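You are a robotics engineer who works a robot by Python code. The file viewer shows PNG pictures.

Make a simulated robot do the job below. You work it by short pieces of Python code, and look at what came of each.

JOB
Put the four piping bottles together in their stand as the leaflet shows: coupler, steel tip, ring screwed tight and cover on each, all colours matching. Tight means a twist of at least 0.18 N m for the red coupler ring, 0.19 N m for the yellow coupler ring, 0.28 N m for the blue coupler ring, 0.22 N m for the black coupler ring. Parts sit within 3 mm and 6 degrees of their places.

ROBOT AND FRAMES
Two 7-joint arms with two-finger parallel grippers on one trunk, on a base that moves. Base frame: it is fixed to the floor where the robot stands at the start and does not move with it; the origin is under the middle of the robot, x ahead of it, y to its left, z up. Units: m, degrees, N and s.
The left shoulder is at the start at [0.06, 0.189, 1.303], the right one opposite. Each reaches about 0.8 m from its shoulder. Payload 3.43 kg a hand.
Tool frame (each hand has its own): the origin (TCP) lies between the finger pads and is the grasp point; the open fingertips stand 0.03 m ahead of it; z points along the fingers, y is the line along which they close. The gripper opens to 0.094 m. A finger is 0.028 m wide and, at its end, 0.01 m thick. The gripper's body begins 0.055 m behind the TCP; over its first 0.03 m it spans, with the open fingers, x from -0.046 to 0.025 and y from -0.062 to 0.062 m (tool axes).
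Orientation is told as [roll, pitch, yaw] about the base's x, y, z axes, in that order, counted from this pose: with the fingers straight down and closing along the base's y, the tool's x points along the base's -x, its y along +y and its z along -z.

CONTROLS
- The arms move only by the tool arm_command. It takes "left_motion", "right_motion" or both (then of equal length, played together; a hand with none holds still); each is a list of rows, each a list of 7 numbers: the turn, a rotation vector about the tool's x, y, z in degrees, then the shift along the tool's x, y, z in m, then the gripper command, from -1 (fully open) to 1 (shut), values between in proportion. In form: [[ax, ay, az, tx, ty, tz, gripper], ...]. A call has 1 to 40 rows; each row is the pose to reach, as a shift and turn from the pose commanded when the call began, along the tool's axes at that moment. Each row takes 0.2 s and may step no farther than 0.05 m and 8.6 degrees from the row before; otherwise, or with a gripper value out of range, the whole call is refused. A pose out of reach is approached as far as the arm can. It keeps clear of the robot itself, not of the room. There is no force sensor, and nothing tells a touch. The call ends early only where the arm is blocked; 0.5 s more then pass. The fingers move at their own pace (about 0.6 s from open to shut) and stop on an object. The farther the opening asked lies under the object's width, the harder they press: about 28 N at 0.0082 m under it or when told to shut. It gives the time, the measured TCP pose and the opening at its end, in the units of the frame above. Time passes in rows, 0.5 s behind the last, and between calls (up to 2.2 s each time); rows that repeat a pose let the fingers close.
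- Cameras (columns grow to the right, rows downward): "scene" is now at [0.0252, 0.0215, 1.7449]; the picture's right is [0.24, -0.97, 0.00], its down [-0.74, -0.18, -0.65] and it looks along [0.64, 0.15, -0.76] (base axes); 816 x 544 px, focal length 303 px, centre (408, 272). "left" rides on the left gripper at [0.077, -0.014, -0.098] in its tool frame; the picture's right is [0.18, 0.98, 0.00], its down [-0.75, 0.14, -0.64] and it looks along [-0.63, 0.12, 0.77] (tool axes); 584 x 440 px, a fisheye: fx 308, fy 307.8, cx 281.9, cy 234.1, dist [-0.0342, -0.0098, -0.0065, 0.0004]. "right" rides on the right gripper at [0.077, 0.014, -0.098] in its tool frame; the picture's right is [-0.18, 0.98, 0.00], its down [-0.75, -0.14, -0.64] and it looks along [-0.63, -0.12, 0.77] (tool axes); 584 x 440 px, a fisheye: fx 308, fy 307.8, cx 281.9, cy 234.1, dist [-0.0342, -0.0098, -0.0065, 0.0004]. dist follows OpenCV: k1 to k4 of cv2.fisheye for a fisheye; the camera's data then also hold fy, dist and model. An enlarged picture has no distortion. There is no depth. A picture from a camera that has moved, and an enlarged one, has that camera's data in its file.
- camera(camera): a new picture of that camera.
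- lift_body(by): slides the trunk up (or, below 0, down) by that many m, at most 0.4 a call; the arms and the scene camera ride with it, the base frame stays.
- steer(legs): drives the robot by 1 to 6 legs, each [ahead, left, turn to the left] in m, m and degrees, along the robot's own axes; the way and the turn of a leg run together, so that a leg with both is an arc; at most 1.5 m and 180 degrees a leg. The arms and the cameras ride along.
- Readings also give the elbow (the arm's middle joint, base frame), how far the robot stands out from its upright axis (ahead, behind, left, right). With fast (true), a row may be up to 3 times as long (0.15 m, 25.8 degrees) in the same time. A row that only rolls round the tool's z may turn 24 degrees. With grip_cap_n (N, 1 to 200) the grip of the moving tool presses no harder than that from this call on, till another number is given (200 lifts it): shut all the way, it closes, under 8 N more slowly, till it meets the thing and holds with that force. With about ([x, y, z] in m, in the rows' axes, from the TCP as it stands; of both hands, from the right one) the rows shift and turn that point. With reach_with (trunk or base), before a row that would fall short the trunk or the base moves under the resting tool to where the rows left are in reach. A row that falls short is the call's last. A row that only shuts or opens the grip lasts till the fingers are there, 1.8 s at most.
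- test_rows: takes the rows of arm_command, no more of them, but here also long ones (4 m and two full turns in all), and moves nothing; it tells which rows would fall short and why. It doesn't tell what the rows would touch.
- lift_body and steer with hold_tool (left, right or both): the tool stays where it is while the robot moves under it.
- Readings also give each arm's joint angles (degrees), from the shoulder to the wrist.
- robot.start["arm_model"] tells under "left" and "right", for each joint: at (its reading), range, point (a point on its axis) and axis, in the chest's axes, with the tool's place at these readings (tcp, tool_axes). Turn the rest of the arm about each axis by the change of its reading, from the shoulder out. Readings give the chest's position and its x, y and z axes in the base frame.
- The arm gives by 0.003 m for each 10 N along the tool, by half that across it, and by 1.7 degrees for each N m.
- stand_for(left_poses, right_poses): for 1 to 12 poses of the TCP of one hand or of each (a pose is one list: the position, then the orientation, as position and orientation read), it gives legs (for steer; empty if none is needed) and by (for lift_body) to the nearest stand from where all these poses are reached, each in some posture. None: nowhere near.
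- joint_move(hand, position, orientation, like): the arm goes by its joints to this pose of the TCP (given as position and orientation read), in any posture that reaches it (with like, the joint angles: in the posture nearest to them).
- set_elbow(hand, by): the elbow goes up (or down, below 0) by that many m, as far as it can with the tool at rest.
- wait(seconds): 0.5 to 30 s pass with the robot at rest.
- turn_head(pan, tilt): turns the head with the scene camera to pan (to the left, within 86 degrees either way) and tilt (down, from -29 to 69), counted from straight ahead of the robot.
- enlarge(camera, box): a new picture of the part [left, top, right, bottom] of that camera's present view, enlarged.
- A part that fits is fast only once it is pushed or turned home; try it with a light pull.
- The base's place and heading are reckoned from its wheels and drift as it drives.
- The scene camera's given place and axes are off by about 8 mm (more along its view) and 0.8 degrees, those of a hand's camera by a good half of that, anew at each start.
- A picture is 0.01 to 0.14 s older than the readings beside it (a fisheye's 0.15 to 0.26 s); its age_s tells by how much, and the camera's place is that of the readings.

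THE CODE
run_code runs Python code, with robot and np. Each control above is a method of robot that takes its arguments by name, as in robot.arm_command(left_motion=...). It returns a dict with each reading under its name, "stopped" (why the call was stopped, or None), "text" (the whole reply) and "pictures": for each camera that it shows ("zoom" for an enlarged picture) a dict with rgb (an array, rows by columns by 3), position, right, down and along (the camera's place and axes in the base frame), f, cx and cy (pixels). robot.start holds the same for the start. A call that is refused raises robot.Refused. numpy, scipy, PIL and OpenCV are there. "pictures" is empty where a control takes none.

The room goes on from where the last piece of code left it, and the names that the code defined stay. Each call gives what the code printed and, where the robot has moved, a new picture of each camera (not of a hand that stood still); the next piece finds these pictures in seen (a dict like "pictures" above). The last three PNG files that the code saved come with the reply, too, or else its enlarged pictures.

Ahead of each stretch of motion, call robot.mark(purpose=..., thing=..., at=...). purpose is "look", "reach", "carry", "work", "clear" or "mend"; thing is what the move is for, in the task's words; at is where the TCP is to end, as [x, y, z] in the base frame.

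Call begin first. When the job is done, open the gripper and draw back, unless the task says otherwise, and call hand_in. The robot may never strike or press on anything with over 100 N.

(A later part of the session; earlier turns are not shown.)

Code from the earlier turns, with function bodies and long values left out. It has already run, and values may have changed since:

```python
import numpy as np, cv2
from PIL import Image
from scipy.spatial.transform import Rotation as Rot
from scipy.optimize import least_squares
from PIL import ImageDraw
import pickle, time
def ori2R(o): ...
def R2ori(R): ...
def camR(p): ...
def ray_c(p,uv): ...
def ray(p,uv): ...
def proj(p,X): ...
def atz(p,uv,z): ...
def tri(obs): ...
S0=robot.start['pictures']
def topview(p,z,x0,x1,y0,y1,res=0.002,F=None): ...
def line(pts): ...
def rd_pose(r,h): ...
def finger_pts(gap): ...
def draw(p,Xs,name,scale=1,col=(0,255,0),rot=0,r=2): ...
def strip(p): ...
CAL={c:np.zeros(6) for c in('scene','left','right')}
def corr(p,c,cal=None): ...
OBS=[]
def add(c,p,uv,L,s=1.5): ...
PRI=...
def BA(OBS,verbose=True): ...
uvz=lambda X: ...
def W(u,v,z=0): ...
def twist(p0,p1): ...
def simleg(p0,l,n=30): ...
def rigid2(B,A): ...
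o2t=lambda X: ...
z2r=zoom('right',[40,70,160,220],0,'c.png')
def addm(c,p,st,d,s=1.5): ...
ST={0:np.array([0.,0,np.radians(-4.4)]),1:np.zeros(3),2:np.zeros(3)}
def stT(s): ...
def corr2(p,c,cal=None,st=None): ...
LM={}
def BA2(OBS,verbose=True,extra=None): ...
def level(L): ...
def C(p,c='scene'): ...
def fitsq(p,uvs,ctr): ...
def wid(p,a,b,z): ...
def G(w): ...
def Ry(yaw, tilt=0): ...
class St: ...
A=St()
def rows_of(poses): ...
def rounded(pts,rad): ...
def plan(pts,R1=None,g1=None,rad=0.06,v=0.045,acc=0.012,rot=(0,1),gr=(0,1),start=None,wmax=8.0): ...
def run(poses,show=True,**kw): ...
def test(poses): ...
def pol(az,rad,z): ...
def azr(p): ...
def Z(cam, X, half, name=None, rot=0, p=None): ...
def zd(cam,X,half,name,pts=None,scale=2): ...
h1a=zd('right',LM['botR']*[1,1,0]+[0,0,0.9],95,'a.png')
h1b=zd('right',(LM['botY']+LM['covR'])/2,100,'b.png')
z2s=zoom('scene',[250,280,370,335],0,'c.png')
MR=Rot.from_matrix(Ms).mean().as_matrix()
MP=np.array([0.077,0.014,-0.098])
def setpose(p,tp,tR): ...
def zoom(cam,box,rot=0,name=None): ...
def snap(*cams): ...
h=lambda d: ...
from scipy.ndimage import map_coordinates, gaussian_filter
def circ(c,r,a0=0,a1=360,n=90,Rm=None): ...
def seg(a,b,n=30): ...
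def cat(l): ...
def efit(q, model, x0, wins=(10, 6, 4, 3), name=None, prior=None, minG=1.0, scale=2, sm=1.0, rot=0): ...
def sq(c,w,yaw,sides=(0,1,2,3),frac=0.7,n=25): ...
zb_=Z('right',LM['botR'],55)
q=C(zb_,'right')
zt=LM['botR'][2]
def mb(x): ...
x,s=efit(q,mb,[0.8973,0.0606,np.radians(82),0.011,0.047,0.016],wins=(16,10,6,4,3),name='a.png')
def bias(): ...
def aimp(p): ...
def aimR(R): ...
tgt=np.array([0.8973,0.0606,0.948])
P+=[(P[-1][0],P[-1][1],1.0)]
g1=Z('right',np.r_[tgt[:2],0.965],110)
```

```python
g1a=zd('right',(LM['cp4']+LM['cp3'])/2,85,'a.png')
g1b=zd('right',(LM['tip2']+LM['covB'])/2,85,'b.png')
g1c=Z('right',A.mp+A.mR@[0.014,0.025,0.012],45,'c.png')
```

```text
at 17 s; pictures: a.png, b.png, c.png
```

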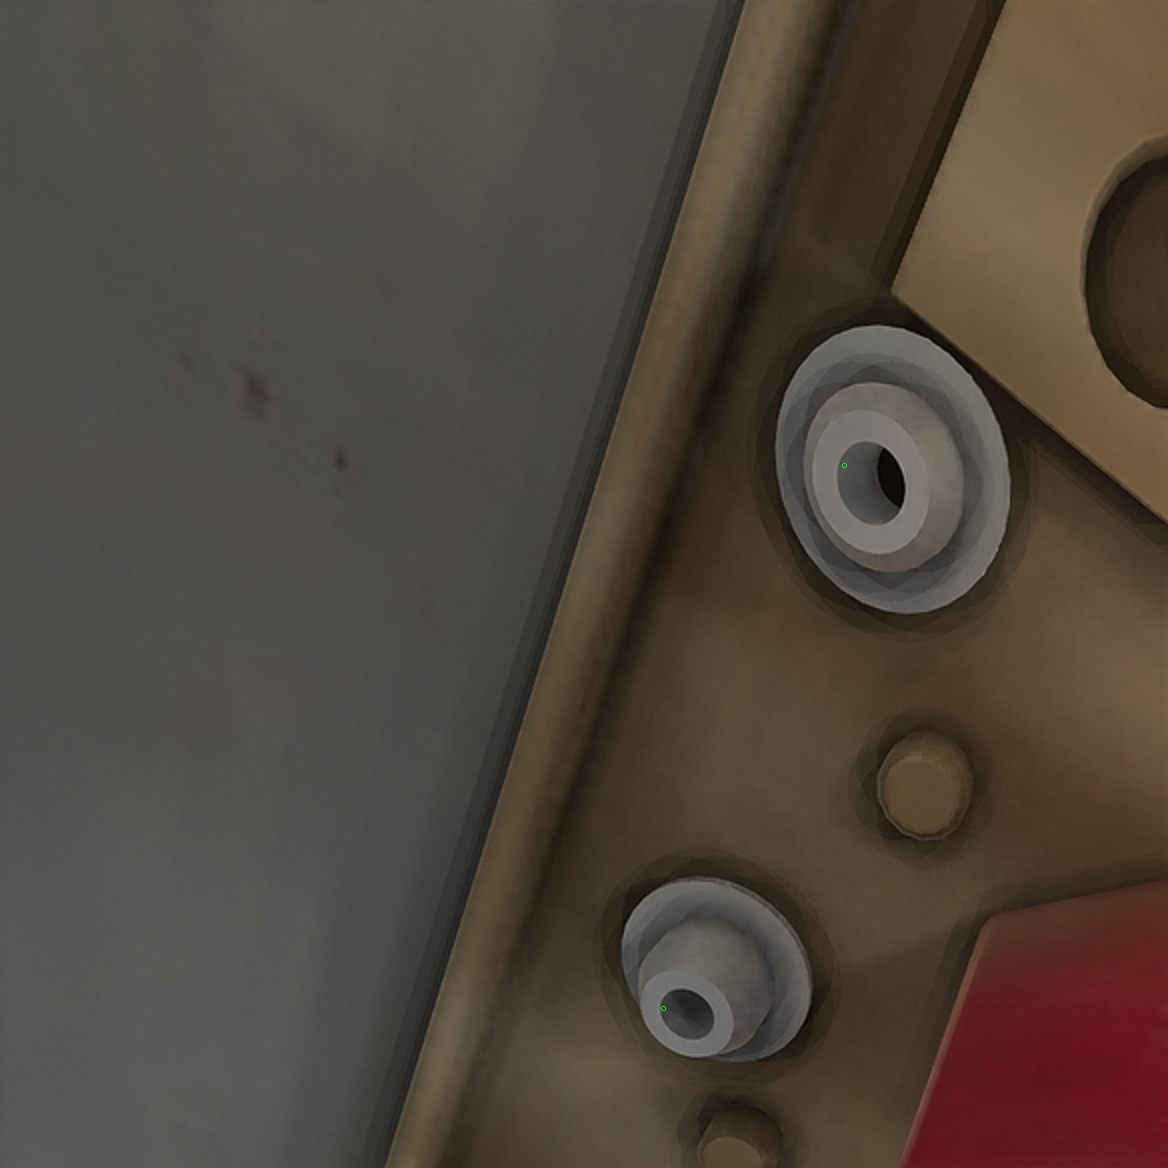

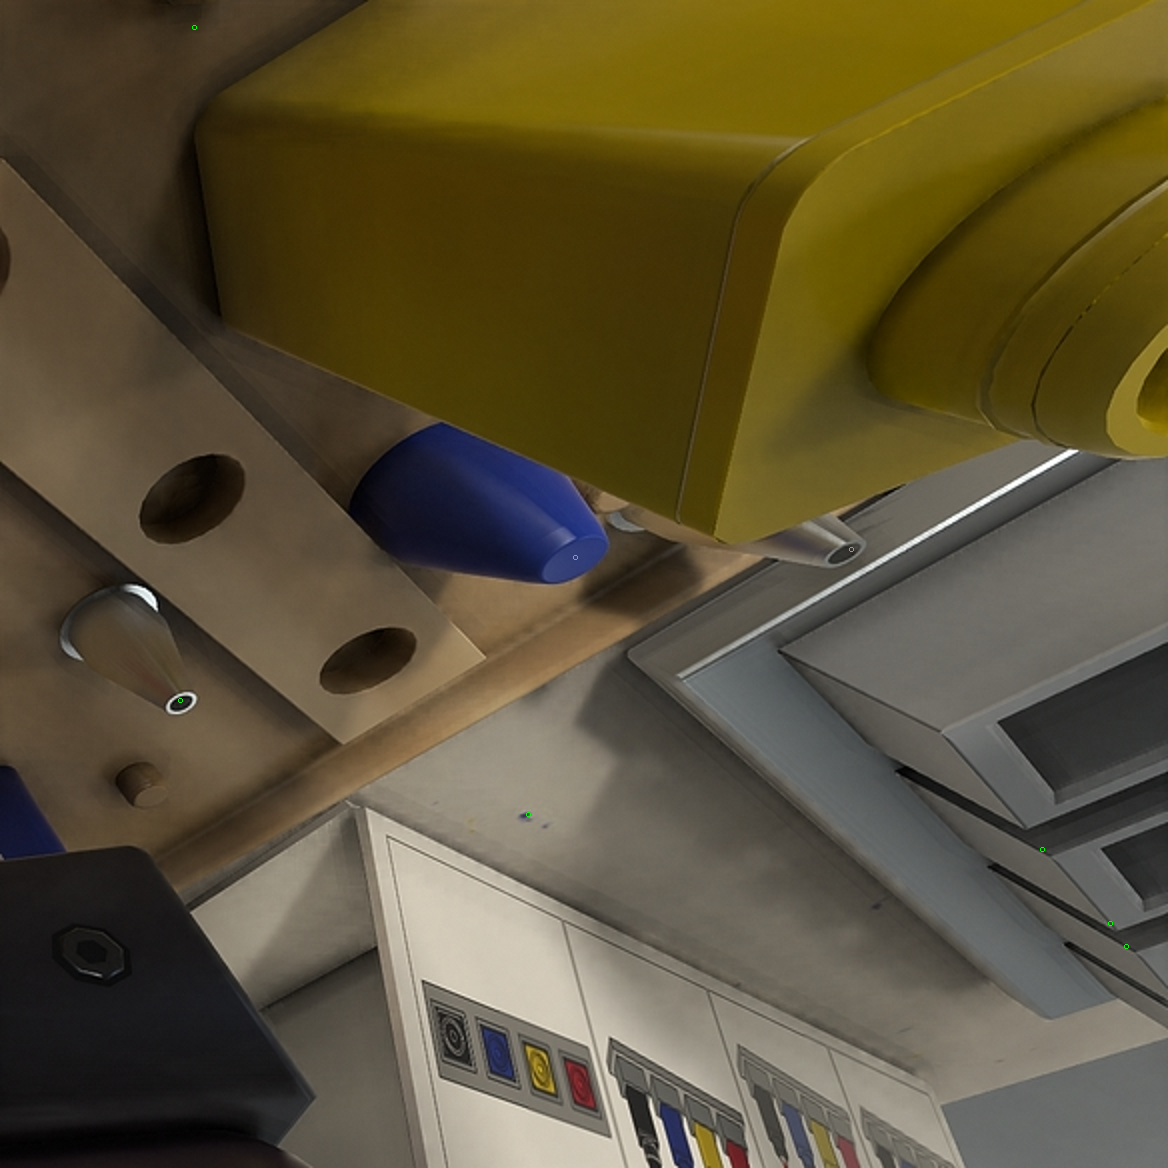

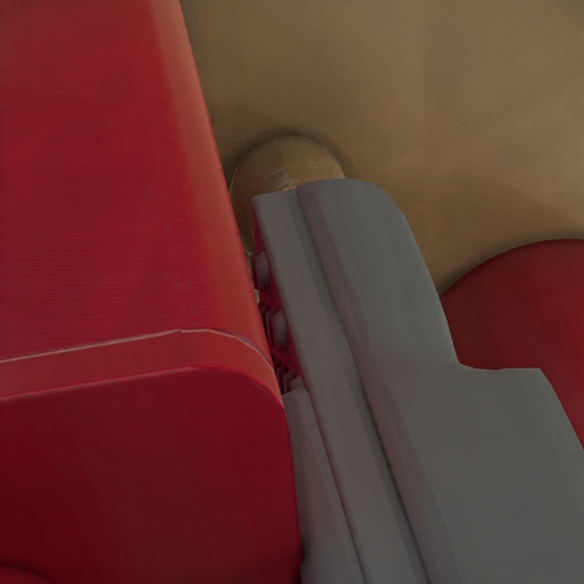

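```python
addm('right',g1a,2,h(dict(cp4=(871,481),cp3=(687,1013))),1)
addm('right',g1b,2,h(dict(covB=(576,558),tip2=(181,702),tip3=(844,552),spot4=(526,816))),1)
zsA=zoom('right',[95,320,195,380],0,'a.png');zsB=zoom('right',[350,295,470,350],0,'b.png')
g1d=zd('right',LM['cp1'],40,'c.png')
```

```text
at 17 s; pictures: a.png, b.png, c.png
```

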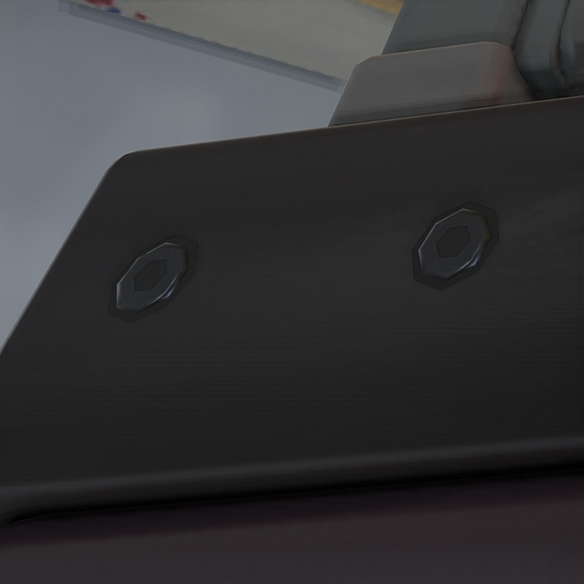

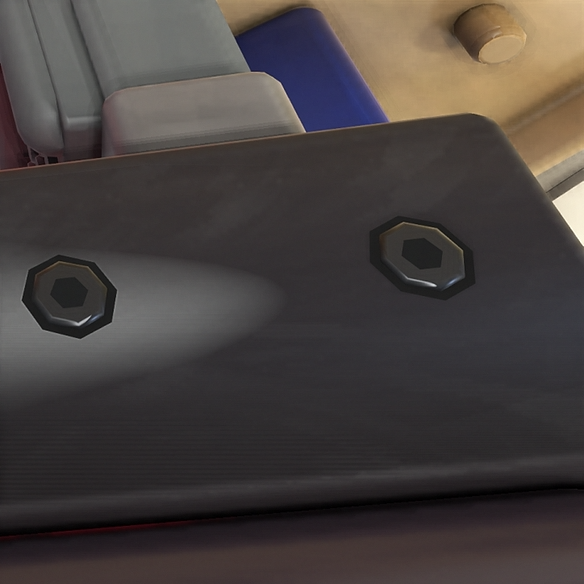

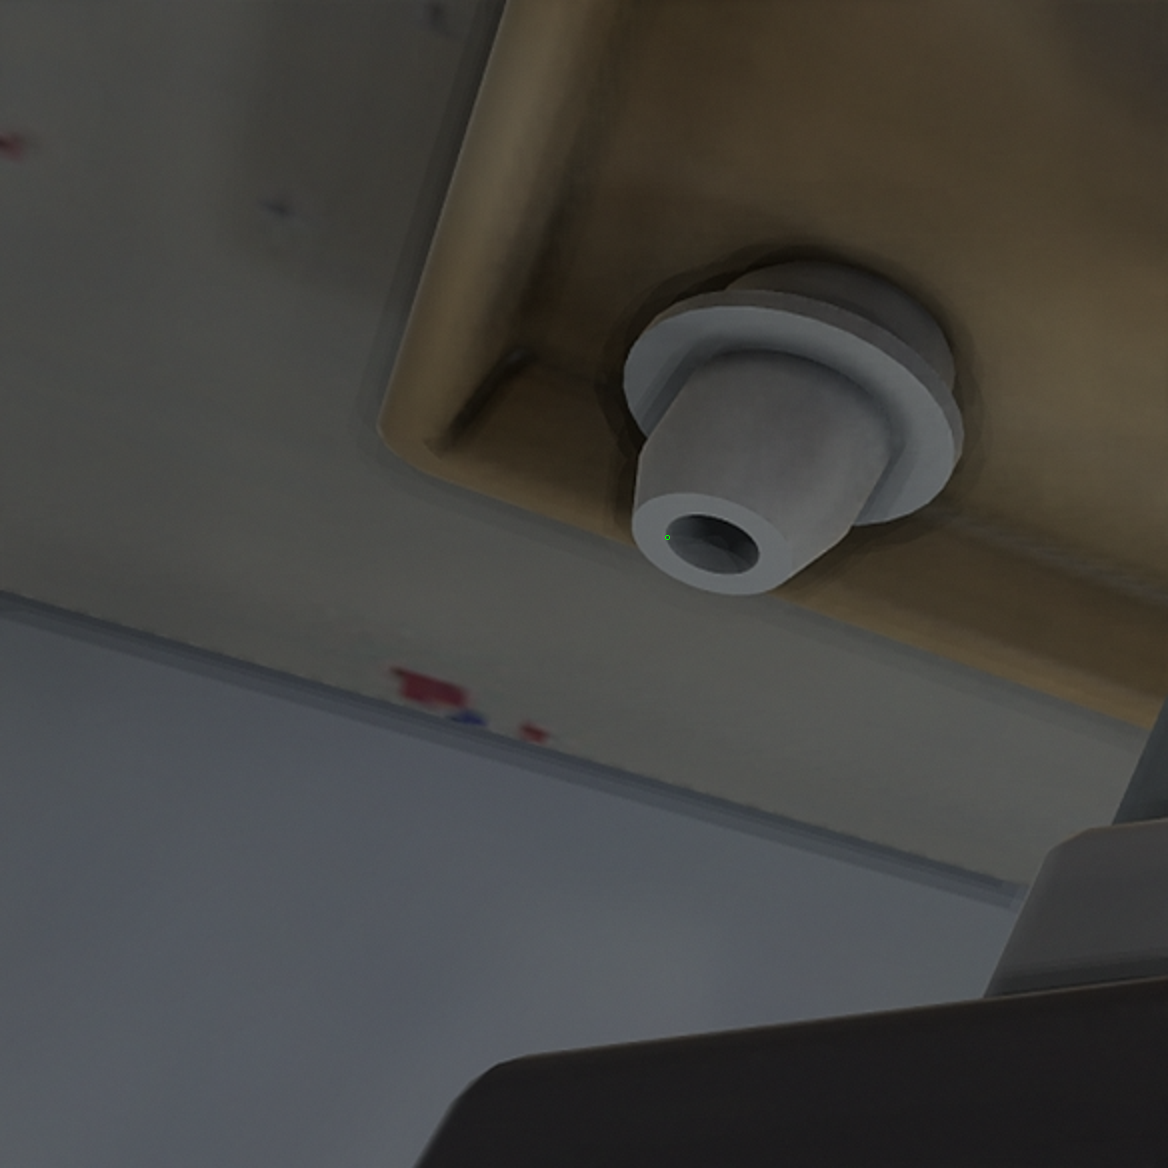

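```python
from scipy.sparse import lil_matrix
addm('right',g1d,2,h(dict(cp1=(713,544))),1)
# drop the rough right finger points; tool-fixed features are handled apart
OBS[:]=[o for o in OBS if not(o[0]=='right' and not isinstance(o[3],str))]
def toolpic(p):
    q=strip(p);q['position']=MP.copy();q['right'],q['down'],q['along']=MR.T;return q
TOBS=[] # (pic in tool frame, uv, kind, side, gap, sigma)
def addt(p,uv,kind,s,gap=0,sg=1): TOBS.append((toolpic(p),np.array(uv,float),kind,s,gap,sg))
addt(zsA,(151,276),'s2',-1,sg=2);addt(zsA,(454,242),'s1',-1,sg=2);addt(zsB,(69,292),'s1',1,sg=2);addt(zsB,(422,254),'s2',1,sg=2)
addt(S0['right'],(180,191),'tip',-1,.0941,.7);addt(S0['right'],(377.5,156),'tip',1,.0941,.7)
addt(S0['right'],(198.5,232),'tipb',-1,.0941,1);addt(S0['right'],(378,205),'tipb',1,.0941,1)
addt(h1a,(474.7,444.2),'tip',1,.0718,1.5);addt(h1a,(101.7,512.2),'tip',-1,.0718,1.5);addt(g1c,(252,197),'tip',1,.0499,2)
TP=np.array([0.025,-0.062,0.022,0.046,0.0135,0.001,0.03]) # screws x,z,y1,y2; tip halfwidth, dy, z
TP0=TP.copy();TPS=np.array([.003,.004,.01,.01,.0007,.001,.0007])
def tpt(kind,s,gap,T):
    if kind=='s1':return [T[0],s*T[2],T[1]]
    if kind=='s2':return [T[0],s*T[3],T[1]]
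    return [T[4]*(1 if kind=='tip' else -1),s*(gap/2+T[5]),T[6]]
GROUPS=[['bFL','bFR','bNL','bNR','yFR','yNL','yNR','yFL','rNL','rNR','rFL','rFR','kNL','kNR','kFL','kFR'],['spot1','spot2','spot3','spot4','spot5'],['botK','botB','botR','botY'],['cp1','cp2','cp3','cp4'],['covY','covR','covB','covK'],['ringR','ringY','ringB','ringK'],['tip1','tip2','tip3','tip4']]
VC={}
def vkey(o): return (o[0],)+tuple(np.round(o[1]['position'],5))
def vcorr(q,v,piv):
    Rv=Rot.from_rotvec(v[3:]).as_matrix();q=dict(q);q['position']=piv+Rv@(q['position']-piv)+v[:3]
    for a in('right','down','along'): q[a]=Rv@q[a]
    return q
def BA3(verbose=True,commit=True):
    global TP
    cnt={}
    for o in OBS:
        if isinstance(o[3],str): cnt.setdefault(o[3],set()).add(vkey(o))
    names=sorted(n for n in cnt if len(cnt[n])>1);ni={n:i for i,n in enumerate(names)}
    OB=[o for o in OBS if not isinstance(o[3],str) or o[3] in ni]
    X0=[LM[n] if n in LM else tri([(corr2(o[1],o[0]),o[2]) for o in OB if isinstance(o[3],str) and o[3]==n])[0] for n in names]
    cams=list(CAL);vk=sorted({vkey(o) for o in OB});vi={k:i for i,k in enumerate(vk)}
    VS=np.array([np.r_[[.0003]*3,np.radians([.06]*3)] if k[0]=='right' else np.r_[[.001]*3,np.radians([.08]*3)] for k in vk])
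    groups={}
    for i,o in enumerate(OB): groups.setdefault((vkey(o),o[1]['f'],o[1]['cx'],o[1]['cy']),[]).append(i)
    UV=np.array([o[2] for o in OB]);SG=np.array([o[4] for o in OB])[:,None]
    oV=31;oL=oV+6*len(vk)
    gr=[[ni[n] for n in g if n in ni] for g in GROUPS];gr=[g for g in gr if len(g)>1]
    def un(x): return {c:x[6*i:6*i+6] for i,c in enumerate(cams)},{0:x[18:21],1:x[21:24],2:np.zeros(3)},x[24:31],x[oV:oL].reshape(-1,6),x[oL:].reshape(-1,3)
    def f(x):
        cal,st,T,Vv,L=un(x);P=np.zeros((len(OB),2))
        for k,g in groups.items():
            c,p=OB[g[0]][:2];Rs,ts=stT(st[p.get('st',2)]);q=corr2(p,c,cal,st)
            q=vcorr(q,Vv[vi[k[0]]],Rs@p['tp']+ts if 'tp' in p else q['position'])
            P[g]=proj(q,np.array([L[ni[OB[i][3]]] if isinstance(OB[i][3],str) else Rs@OB[i][3]+ts for i in g]))
        rt=[(proj(corr(p,'right',cal),tpt(k,s,gap,T))[0]-uv)/sg for p,uv,k,s,gap,sg in TOBS]
        return np.concatenate([((P-UV)/SG).ravel(),np.ravel(rt)]+[cal[c]/PRI[c] for c in cams]+[(T-TP0)/TPS,(Vv/VS).ravel()]+[(L[g,2]-L[g,2].mean())/0.0004 for g in gr])
    x0=np.r_[np.concatenate([CAL[c] for c in cams]),ST[0],ST[1],TP,np.ravel([VC.get(k,np.zeros(6)) for k in vk]),np.ravel(X0)]
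    m=len(f(x0));Sp=lil_matrix((m,len(x0)),dtype=int)
    for i,o in enumerate(OB):
        ci=cams.index(o[0]);v=oV+6*vi[vkey(o)];cols=list(range(6*ci,6*ci+6))+list(range(18,24))+list(range(v,v+6))
        if isinstance(o[3],str): cols+=list(range(oL+3*ni[o[3]],oL+3*ni[o[3]]+3))
        for rr in(2*i,2*i+1): Sp[rr,cols]=1
    a=2*len(OB);Sp[a:a+2*len(TOBS),12:18]=1;Sp[a:a+2*len(TOBS),24:31]=1;a+=2*len(TOBS)
    for j in list(range(18))+list(range(24,oL)): Sp[a,j]=1;a+=1
    for g in gr:
        for _ in g: Sp[a,[oL+3*j+2 for j in g]]=1;a+=1
    from scipy.optimize._numdiff import approx_derivative,group_columns
    Sp=Sp.tocsr();grp=group_columns(Sp);x=x0
    for it in range(8):
        r=f(x);J=approx_derivative(f,x,method='2-point',abs_step=1e-7,f0=r,sparsity=(Sp,grp)).toarray()
        w=1/np.sqrt(np.sqrt(1+(r/2)**2));H=(J*w[:,None]).T@(J*w[:,None]);dx=-np.linalg.solve(H,J.T@(r*w*w));x=x+dx
        if np.abs(dx).max()<2e-5: break
    cov=np.linalg.inv(H);sd=np.sqrt(np.diag(cov));r=f(x)
    cal,st,T,Vv,L=un(x)
    if verbose:
        for i,c in enumerate(cams): print(c,cal[c][:3]*1000,np.degrees(cal[c][3:]),'sd',sd[6*i:6*i+3]*1000,np.degrees(sd[6*i+3:6*i+6]))
        e=r[:2*len(OB)].reshape(-1,2);print('rms',np.sqrt((e**2).mean()),'tool',T*1000,'tool rms',np.sqrt((r[2*len(OB):2*len(OB)+2*len(TOBS)]**2).mean()),'view rms',np.sqrt(((Vv/VS)**2).mean()),np.abs(Vv/VS).max())
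        for o,ee in zip(OB,e):
            if np.hypot(*ee)>2.5: print('  big',o[0],o[2],o[3],ee)
    if commit:
        CAL.update(cal);ST.update(st);TP=T;LM.update(dict(zip(names,L)));VC.update(dict(zip(vk,Vv)))
    return dict(zip(names,sd[oL:].reshape(-1,3)))
t0=time.time();sd=BA3();print(time.time()-t0)
for k in sd:print(k,LM[k],sd[k]*1000)
for k,v in VC.items():print(k[0],v[:3]*1000,np.degrees(v[3:]))
```

```text
scene [ 3.9429  0.8119 -9.6888] [ 0.9579 -0.1795  0.3212] sd [2.1275 1.9572 1.6996] [0.1219 0.129  0.1059]
left [2.938  1.1403 4.4567] [ 0.1394 -0.0456  0.0233] sd [1.316  1.2768 1.5268] [0.2553 0.2447 0.1936]
right [ 0.042  -2.7585  2.4612] [0.5721 0.2188 0.4409] sd [0.2694 0.5684 1.2232] [0.126  0.0897 0.0548]
rms 0.506908220135117 tool [ 24.7272 -63.0609  21.1587  38.5773  13.4465   0.5506  30.1635] tool rms 0.44224800627278943 view rms 0.6796625510610791 2.351757743045226
2.0286366939544678
bFL [0.5261 0.3182 0.9053] [1.0753 1.1855 1.5654]
bFR [0.5676 0.2694 0.9053] [1.0805 1.1113 1.5576]
bNL [0.4777 0.2773 0.9054] [1.0045 1.119  1.5538]
bNR [0.5193 0.2288 0.9055] [0.9973 1.0493 1.5466]
baseNR [0.5665 0.1454 0.8732] [0.8465 0.9128 1.3793]
board [0.545  0.0959 0.1039] [12.8989  3.43   44.7916]
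botB [0.8219 0.2161 0.9724] [0.8772 1.1474 1.5472]
botK [0.874  0.2674 0.9724] [0.9799 1.263  1.5483]
botR [0.8966 0.0601 0.9723] [0.5234 0.869  1.5008]
botY [0.7449 0.0506 0.9723] [0.77   0.9008 1.5462]
covB [0.7123 0.1297 0.9004] [0.5587 0.8507 1.3077]
covK [ 0.7821 -0.0088  0.9006] [0.4864 0.7073 1.3513]
covR [0.8431 0.1107 0.9006] [0.458  0.8492 1.3582]
covY [1.0157 0.1583 0.9006] [0.9999 1.1099 1.3851]
cp1 [1.0585 0.1023 0.8865] [1.0454 1.0249 1.5283]
cp2 [0.9729 0.1378 0.8865] [0.7334 1.0368 1.5427]
cp3 [0.9514 0.0271 0.8864] [0.6306 0.778  1.5439]
cp4 [ 0.9009 -0.0157  0.8864] [0.4835 0.6917 1.5234]
ringB [0.9905 0.0949 0.8858] [1.1242 1.1258 1.7176]
ringK [ 0.8255 -0.0581  0.8858] [0.9259 0.8755 1.7176]
ringR [0.9578 0.1978 0.8858] [1.0848 1.1947 1.7041]
ringY [0.8802 0.1518 0.8858] [0.5791 1.0364 1.6349]
spot1 [0.4787 0.1449 0.8569] [0.9009 1.0311 1.4391]
spot2 [0.4588 0.1515 0.8568] [0.8949 1.0406 1.4376]
spot3 [0.534  0.1121 0.8569] [0.9764 1.0323 1.4426]
spot4 [0.6418 0.2823 0.857 ] [0.8152 1.0954 1.3707]
spot5 [0.6812 0.0475 0.8569] [1.2403 1.1903 1.4506]
t1 [0.5195 0.1091 0.4025] [ 9.8747  3.0764 29.5175]
t2 [0.5232 0.0806 0.3983] [10.7637  2.6232 31.9932]
tip1 [0.9426 0.1053 0.897 ] [0.6233 0.9071 1.3791]
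tip2 [0.7809 0.1458 0.8971] [0.4801 0.8864 1.3298]
tip3 [0.6573 0.1498 0.8971] [0.7139 0.8993 1.3109]
tip4 [0.9443 0.2655 0.8971] [1.0103 1.3146 1.3887]
yFR [0.5126 0.3347 0.9053] [1.0797 1.213  1.568 ]
yNL [0.4229 0.3418 0.9054] [1.0516 1.2257 1.5586]
yNR [0.4647 0.2939 0.9054] [1.0106 1.143  1.5553]
left [ 0.191   0.1947 -0.1424] [-0.0014  0.0054 -0.0019]
right [-0.0131  0.0402  0.0308] [ 0.012  -0.0072  0.011 ]
right [-0.0131  0.0255 -0.0254] [-0.0033  0.0009  0.0138]
right [-0.528   0.7009 -0.4947] [ 0.0097  0.019  -0.0363]
right [ 0.573  -0.7055  0.4031] [-0.0209  0.0042  0.0211]
scene [ 0.295   0.1776 -0.0843] [ 0.0249 -0.0046 -0.0191]
scene [ 0.    -0.     0.437] [ 0.0202 -0.0248  0.    ]
scene [ 0.3976 -0.3017 -0.2132] [-0.0136 -0.0221 -0.0133]
scene [-0.4583 -0.1306 -0.0202] [-0.0123  0.0326  0.0333]
at 17 s; pictures: none, as the robot has not moved
```

```python
def pockets():
    cb=(LM['bFL']+LM['bNR']+LM['bFR']+LM['bNL'])/4;cy=(LM['yNL']+LM['yFR'])/2
    return {'B':cb,'Y':cy,'R':cy+(cy-cb),'K':cb-(cy-cb)}
PK=pockets();d=PK['K']-PK['R'];SY=np.degrees(np.arctan2(d[1],d[0]))+90;print(PK,SY)
def TC(p): return corr(dict(toolpic(p),rgb=p['rgb']),'right')
def held_mouth(name=None):
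    z=Z('right',A.mp+A.mR@[0,0,-0.025],60);q=TC(z)
    x,s=efit(q,lambda x:circ([x[0],x[1],x[2]],0.011),[0,0,-0.0253],name=name,prior=lambda x:[(x[2]+0.0253)/0.002]);return x,s
print(held_mouth('a.png'))
over=np.r_[PK['R'][:2],1.005]
robot.mark(purpose='carry',thing='red bottle into the red pocket of the stand',at=[*map(float,PK['R'][:2]),0.958])
P=plan([np.r_[A.p[:2],1.10],np.r_[0.70,0.20,1.10],np.r_[over[:2],1.06],over],Ry(SY),rad=[0.04,0.1,0.05],rot=(0.15,0.85))
print(len(P),test(P));r=run(P)
snap();p1a=zd('right',PK['R'],100,'b.png',pts=list(LM.values())+list(PK.values()))
```

```text
{'B': array([0.5227, 0.2734, 0.9054]), 'Y': array([0.4677, 0.3382, 0.9053]), 'R': array([0.4128, 0.4031, 0.9053]), 'K': array([0.5776, 0.2086, 0.9054])} 40.28958379973866
(array([-0.0003, -0.0006, -0.0246]), 0.6)
21 every row is in reach
t 21.9 cmd [0.4128 0.4031 1.005 ] err mm [-2.4793  1.6436  0.2   ] rot [ 0.06 -0.08  0.11] gap 0.0499 J [14.0, 55.3, 16.5, 73.3, -0.1, 34.7, 62.8] stop None
at 22 s; pictures: scene, right, a.png, b.png
```

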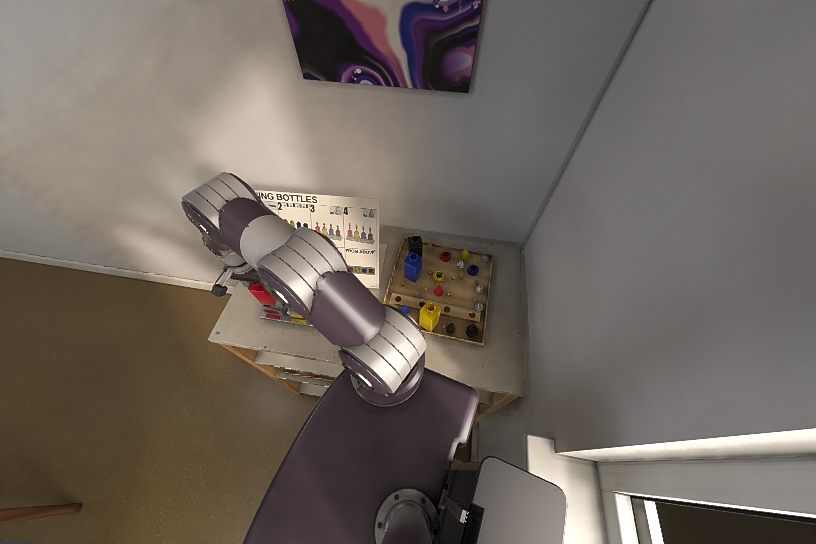

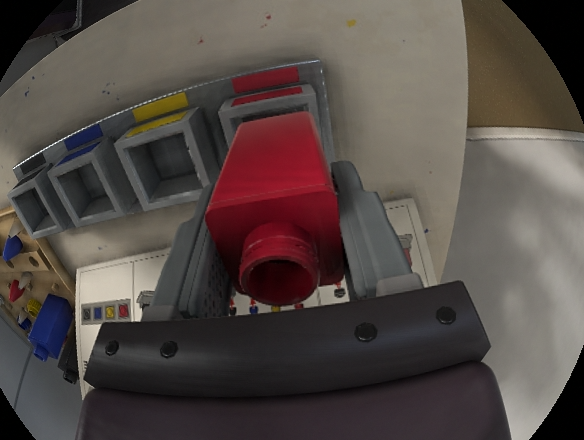

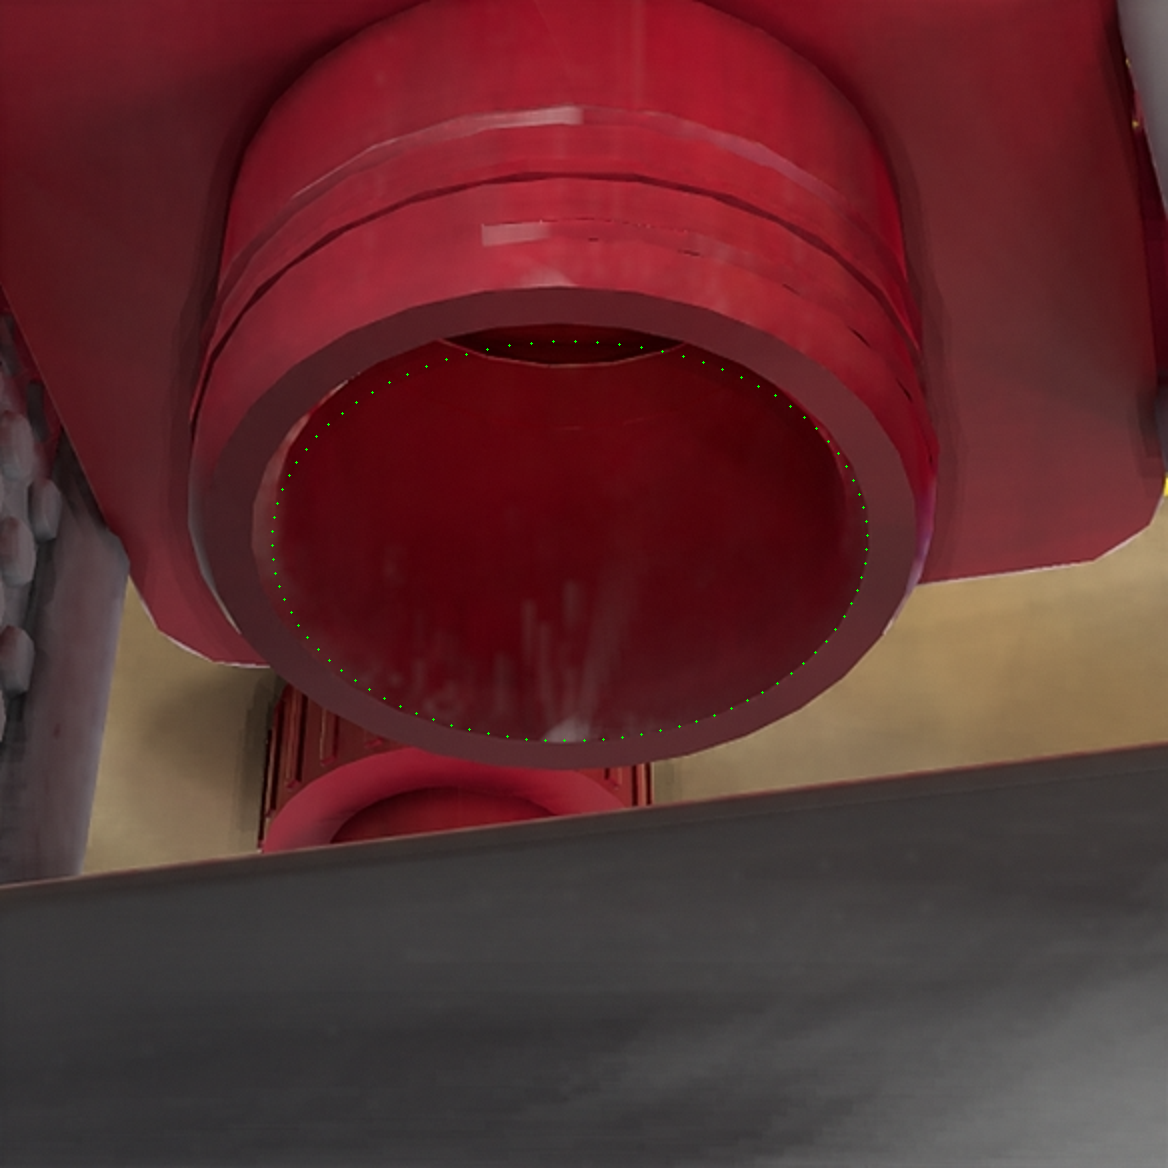

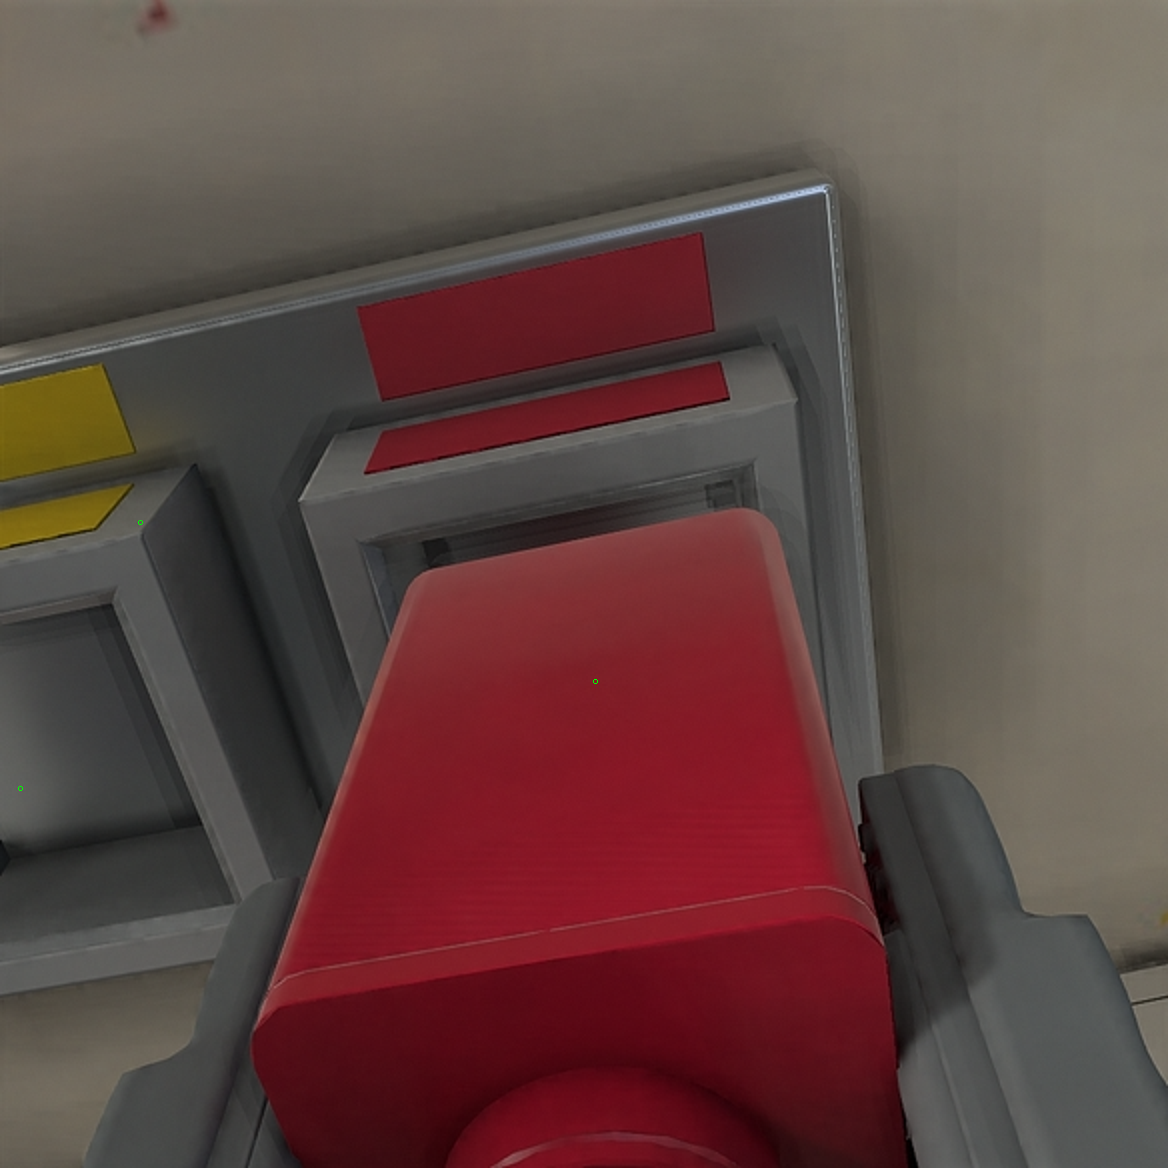

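```python
p1b=zd('right',PK['Y'],62,'a.png')
p1c=zd('right',(PK['B']+PK['K'])/2,55,'b.png')
p1d=Z('right',A.mp+A.mR@[0.024,0,0.084],60);draw(C(p1d,'right'),list(LM.values()),'c.png',2)
print(A.r['chest position'],A.r['trunk travel left (down, up)'])
```

```text
[0.3804, -0.1977, 1.3072] [-0.875, 0.115]
at 22 s; pictures: a.png, b.png, c.png
```

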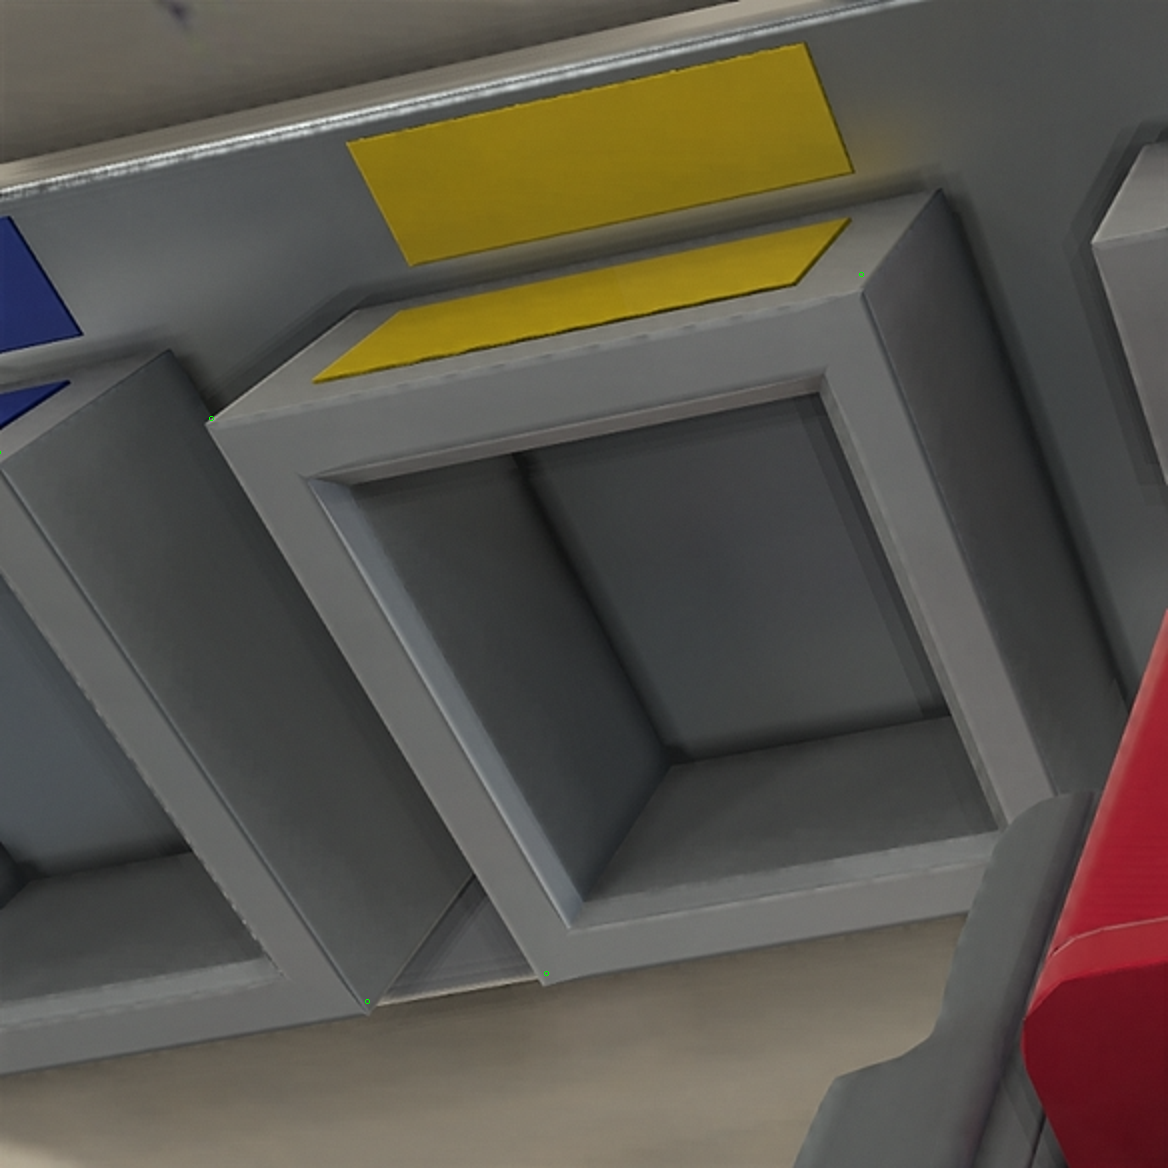

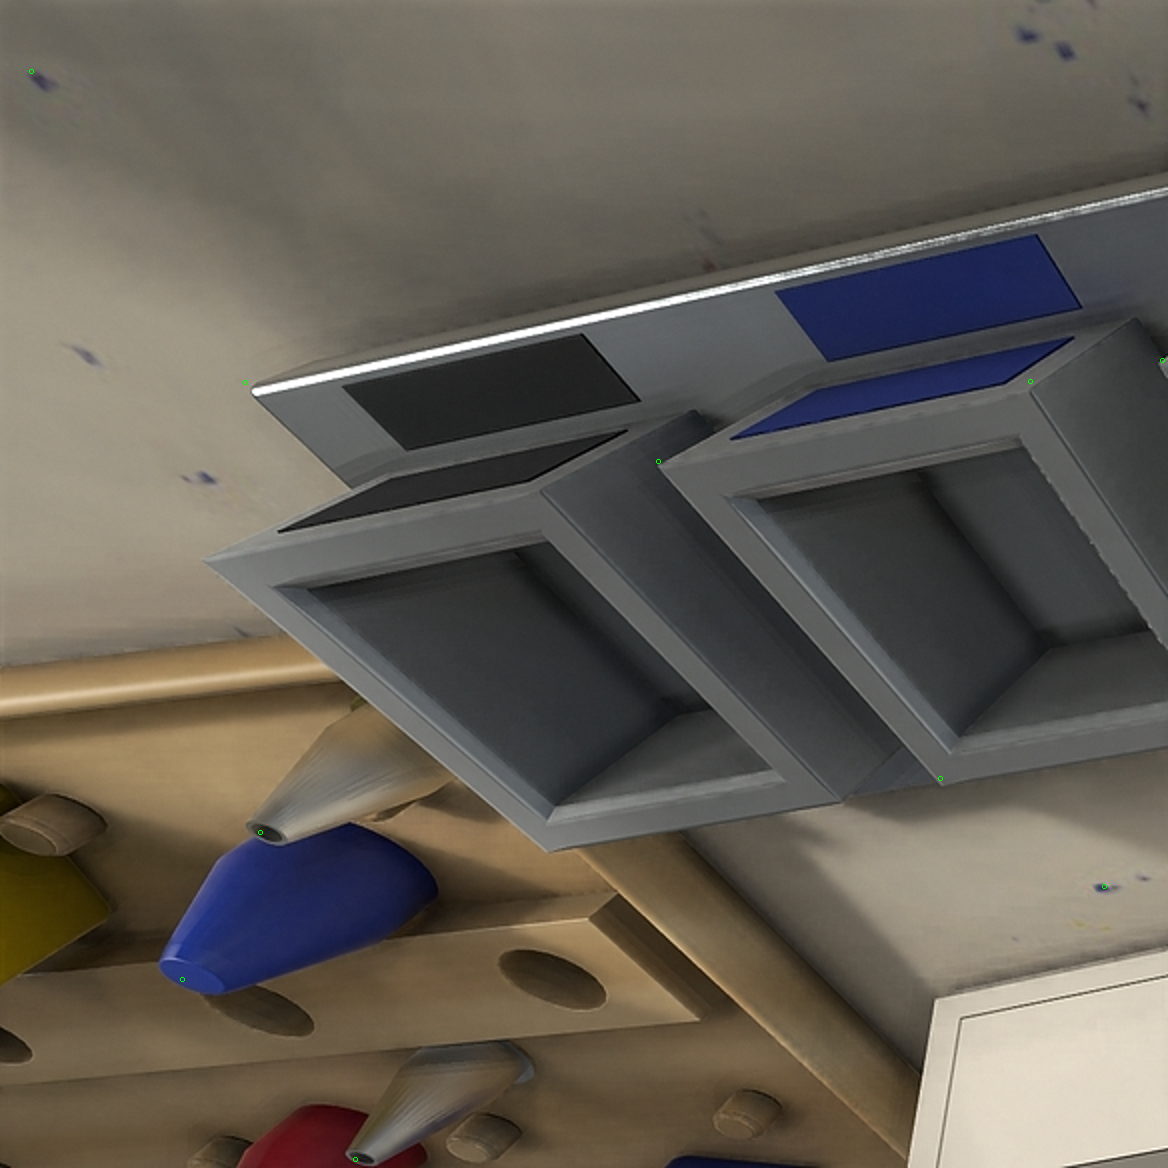

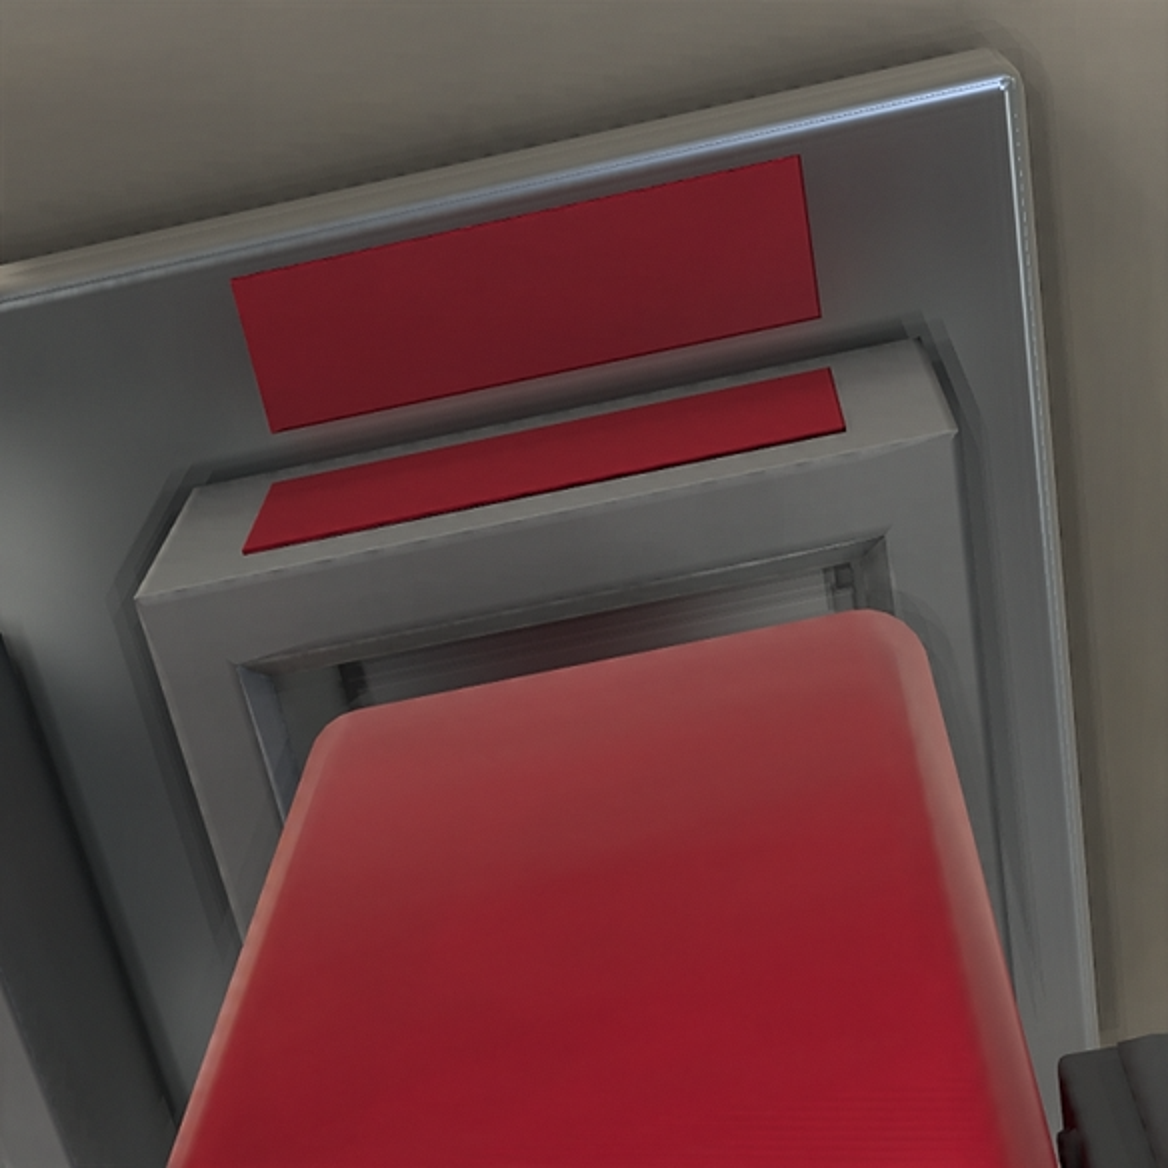

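```python
addm('right',p1b,2,h(dict(yNL=(864,292),yNR=(208,425),yFR=(545,985),bFL=(368,1013))),1)
addm('right',p1c,2,h(dict(bNL=(1031,391),bNR=(659,466),bFR=(942,784),kNR=(205,560),kNL=(543,492),kFR=(551,852),kFL=(841,801),baseNR=(252,391),spot3=(42,80),spot4=(1104,887),tip3=(267,833),covB=(193,976),tip2=(361,1158))),1)
addm('right',p1d,2,h(dict(rNR=(137,599),rNL=(957,431))),1)
addm('scene',z2s,2,dict(rNL=(65,270),rNR=(201,289)),2)
addm('right',z2r,2,dict(kNR=(162,126),kFR=(80,191),kFL=(206,314)),2)
addm('right',h1b,2,h(dict(kFR=(869,973),kFL=(958,1060),kNR=(1141,785))),1.5)
sd=BA3()
def CV(p,c='right'):
    q=corr2(p,c);k=(c,)+tuple(np.round(p['position'],5))
    return vcorr(q,VC[k],p['tp'] if 'tp' in p else q['position']) if k in VC else q
for k in sd:
    if k[0] in 'ybkr' and k[1] in 'NF':print(k,LM[k],sd[k]*1000)
for k,v in VC.items():print(k[0],v[:3]*1000,np.degrees(v[3:]))
def standfit():
    names=[k for k in LM if k[0] in 'rybk' and k[1] in 'NF']
    def P(x,k):
        i='rybk'.index(k[0])-1.5;a=x[2];u=np.array([np.cos(a),np.sin(a)]);v=np.array([-u[1],u[0]])
        return x[:2]+u*(i*x[3]+(.5 if k[2]=='R' else -.5)*x[4])+v*(.5 if k[1]=='F' else -.5)*x[4]
    s=least_squares(lambda x:np.concatenate([P(x,k)-LM[k][:2] for k in names]),[0.495,0.305,-0.866,0.085,0.064]);x=s.x
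    z=np.mean([LM[k][2] for k in names]);u=np.array([np.cos(x[2]),np.sin(x[2])])
    print('stand',x,'res',np.abs(s.fun).max()*1000,z)
    return {c:np.r_[x[:2]+u*(i-1.5)*x[3],z] for i,c in enumerate('RYBK')},np.degrees(x[2])+90
PK,SY=standfit();print(PK,SY)
q=CV(p1b);zt=PK['Y'][2];hh=lambda v:((v[0]+.5)/2-.5,(v[1]+.5)/2-.5)
Us=np.array([np.cos(np.radians(SY-90)),np.sin(np.radians(SY-90)),0]);Vs=np.array([-Us[1],Us[0],0]);SM=np.array([Us,Vs,[0,0,1]])
print('chamfer top',[SM@(atz(q,hh(uv),zt)-PK['Y'])*1000 for uv in[(305,478),(826,375),(569,931)]])
for dz in(0.002,0.003,0.004):print('chamfer bottom',dz,[SM@(atz(q,hh(uv),zt-dz)-PK['Y'])*1000 for uv in[(350,485),(819,392),(583,901)]])
for dz in(0.03,0.033,0.036):print('floor',dz,SM@(atz(q,hh((672,765)),zt-dz)-PK['Y'])*1000)
# bottle in the tool frame
q=TC(p1d)
for zz_ in (0.082,0.084,0.086): print('foot',zz_,[atz(q,hh(uv),zz_)*1000 for uv in[(380,705),(840,613)]])
q=TC(p1a)
for zz_ in (-0.006,-0.008,-0.010): print('shoulder',zz_,[atz(q,hh(uv),zz_)*1000 for uv in[(310,997),(780,919),(254,1050),(886,955)]])
```

```text
scene [ 3.7404  0.327  -9.3666] [ 0.9389 -0.1501  0.3511] sd [1.9884 1.9062 1.5924] [0.1182 0.1171 0.0941]
left [2.9808 1.1243 4.2129] [ 0.1267 -0.1083 -0.0235] sd [1.2648 1.2559 1.4772] [0.2396 0.2067 0.1844]
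right [ 0.2392 -2.8381  2.1503] [0.5455 0.1422 0.4587] sd [0.1884 0.5178 0.892 ] [0.1018 0.0494 0.0424]
rms 0.5119231381512727 tool [ 24.4647 -62.9872  21.3628  38.9449  13.4884   0.642   30.2216] tool rms 0.4228056297478126 view rms 0.6791479066309362 2.464452641842121
bFL [0.5269 0.3183 0.9064] [0.5703 0.4227 0.9817]
bFR [0.5682 0.2695 0.9063] [0.6252 0.4823 0.982 ]
bNL [0.4785 0.2774 0.9064] [0.5283 0.4699 0.9709]
bNR [0.5197 0.2287 0.9064] [0.5594 0.5026 0.9651]
kFL [0.5816 0.2536 0.9065] [0.6549 0.5279 0.9633]
kFR [0.6226 0.2055 0.9066] [0.667  0.5589 0.9546]
kNR [0.5746 0.164  0.9063] [0.6053 0.5849 0.9348]
rNL [0.3689 0.407  0.9064] [0.4558 0.4504 1.0089]
rNR [0.4101 0.3585 0.9063] [0.4704 0.4129 1.0031]
yFR [0.5134 0.3347 0.9064] [0.5597 0.4184 0.9834]
yNL [0.4239 0.3422 0.9062] [0.465  0.4169 0.9676]
yNR [0.4649 0.2936 0.9064] [0.4956 0.4361 0.9664]
left [ 0.1835  0.196  -0.135 ] [-0.0044  0.0046 -0.002 ]
right [0.0489 0.1175 0.1007] [ 0.0356 -0.0331  0.0173]
right [-0.0317  0.0932  0.042 ] [0.0265 0.0006 0.0208]
right [-0.4996  0.7393 -0.6613] [ 0.0062  0.0132 -0.0575]
right [ 0.6622 -0.6888  0.3039] [-0.0203  0.0056  0.0203]
scene [ 0.3931  0.124  -0.2808] [ 0.0255  0.0068 -0.0181]
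scene [-0.      0.      0.4463] [ 0.0206 -0.0271  0.    ]
scene [ 0.2812 -0.3266 -0.157 ] [-0.0133 -0.02   -0.0202]
scene [-0.4259 -0.0911  0.1254] [-0.0063  0.0232  0.0393]
right [-0.0606 -0.0475 -0.0783] [-0.0211  0.0357 -0.0056]
right [-0.0385 -0.0462  0.0606] [-0.0314 -0.0165  0.0118]
stand [ 0.496   0.306  -0.8691  0.0848  0.0636] res 0.4092694057964974 0.9063740201442108
{'R': array([0.4138, 0.4032, 0.9064]), 'Y': array([0.4686, 0.3384, 0.9064]), 'B': array([0.5233, 0.2736, 0.9064]), 'K': array([0.5781, 0.2089, 0.9064])} 40.20669329311743
chamfer top [array([ 25.8701, -25.5348,   0.    ]), array([-25.6175, -25.4371,   0.    ]), array([25.8594, 25.836 ,  0.    ])]
chamfer bottom 0.002 [array([ 23.4159, -23.5594,  -2.    ]), array([-23.5655, -23.5313,  -2.    ]), array([23.8476, 23.619 , -2.    ])]
chamfer bottom 0.003 [array([ 24.0603, -23.2719,  -3.    ]), array([-23.1617, -23.2436,  -3.    ]), array([24.4942, 24.1482, -3.    ])]
chamfer bottom 0.004 [array([ 24.7047, -22.9844,  -4.    ]), array([-22.7579, -22.956 ,  -4.    ]), array([25.1408, 24.6773, -4.    ])]
floor 0.03 [ 22.6492  22.807  -30.    ]
floor 0.033 [ 24.3295  24.1844 -33.    ]
floor 0.036 [ 26.0099  25.5618 -36.    ]
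foot 0.082 [array([ 24.0148, -15.7794,  82.    ]), array([23.994, 17.925, 82.   ])]
foot 0.084 [array([ 23.4062, -16.1212,  84.    ]), array([23.3851, 17.9651, 84.    ])]
foot 0.086 [array([ 22.7975, -16.4629,  86.    ]), array([22.7762, 18.0052, 86.    ])]
shoulder -0.006 [array([ 22.5694, -18.8932,  -6.    ]), array([22.5043, 15.8795, -6.    ]), array([ 18.7625, -24.603 ,  -6.    ]), array([18.0212, 23.0387, -6.    ])]
shoulder -0.008 [array([ 23.8157, -18.1414,  -8.    ]), array([23.7521, 15.8457, -8.    ]), array([ 20.0948, -23.7222,  -8.    ]), array([19.3702, 22.8432, -8.    ])]
shoulder -0.01 [array([ 25.062 , -17.3896, -10.    ]), array([ 24.9999,  15.8119, -10.    ]), array([ 21.4271, -22.8415, -10.    ]), array([ 20.7193,  22.6477, -10.    ])]
at 22 s; pictures: none, as the robot has not moved
```

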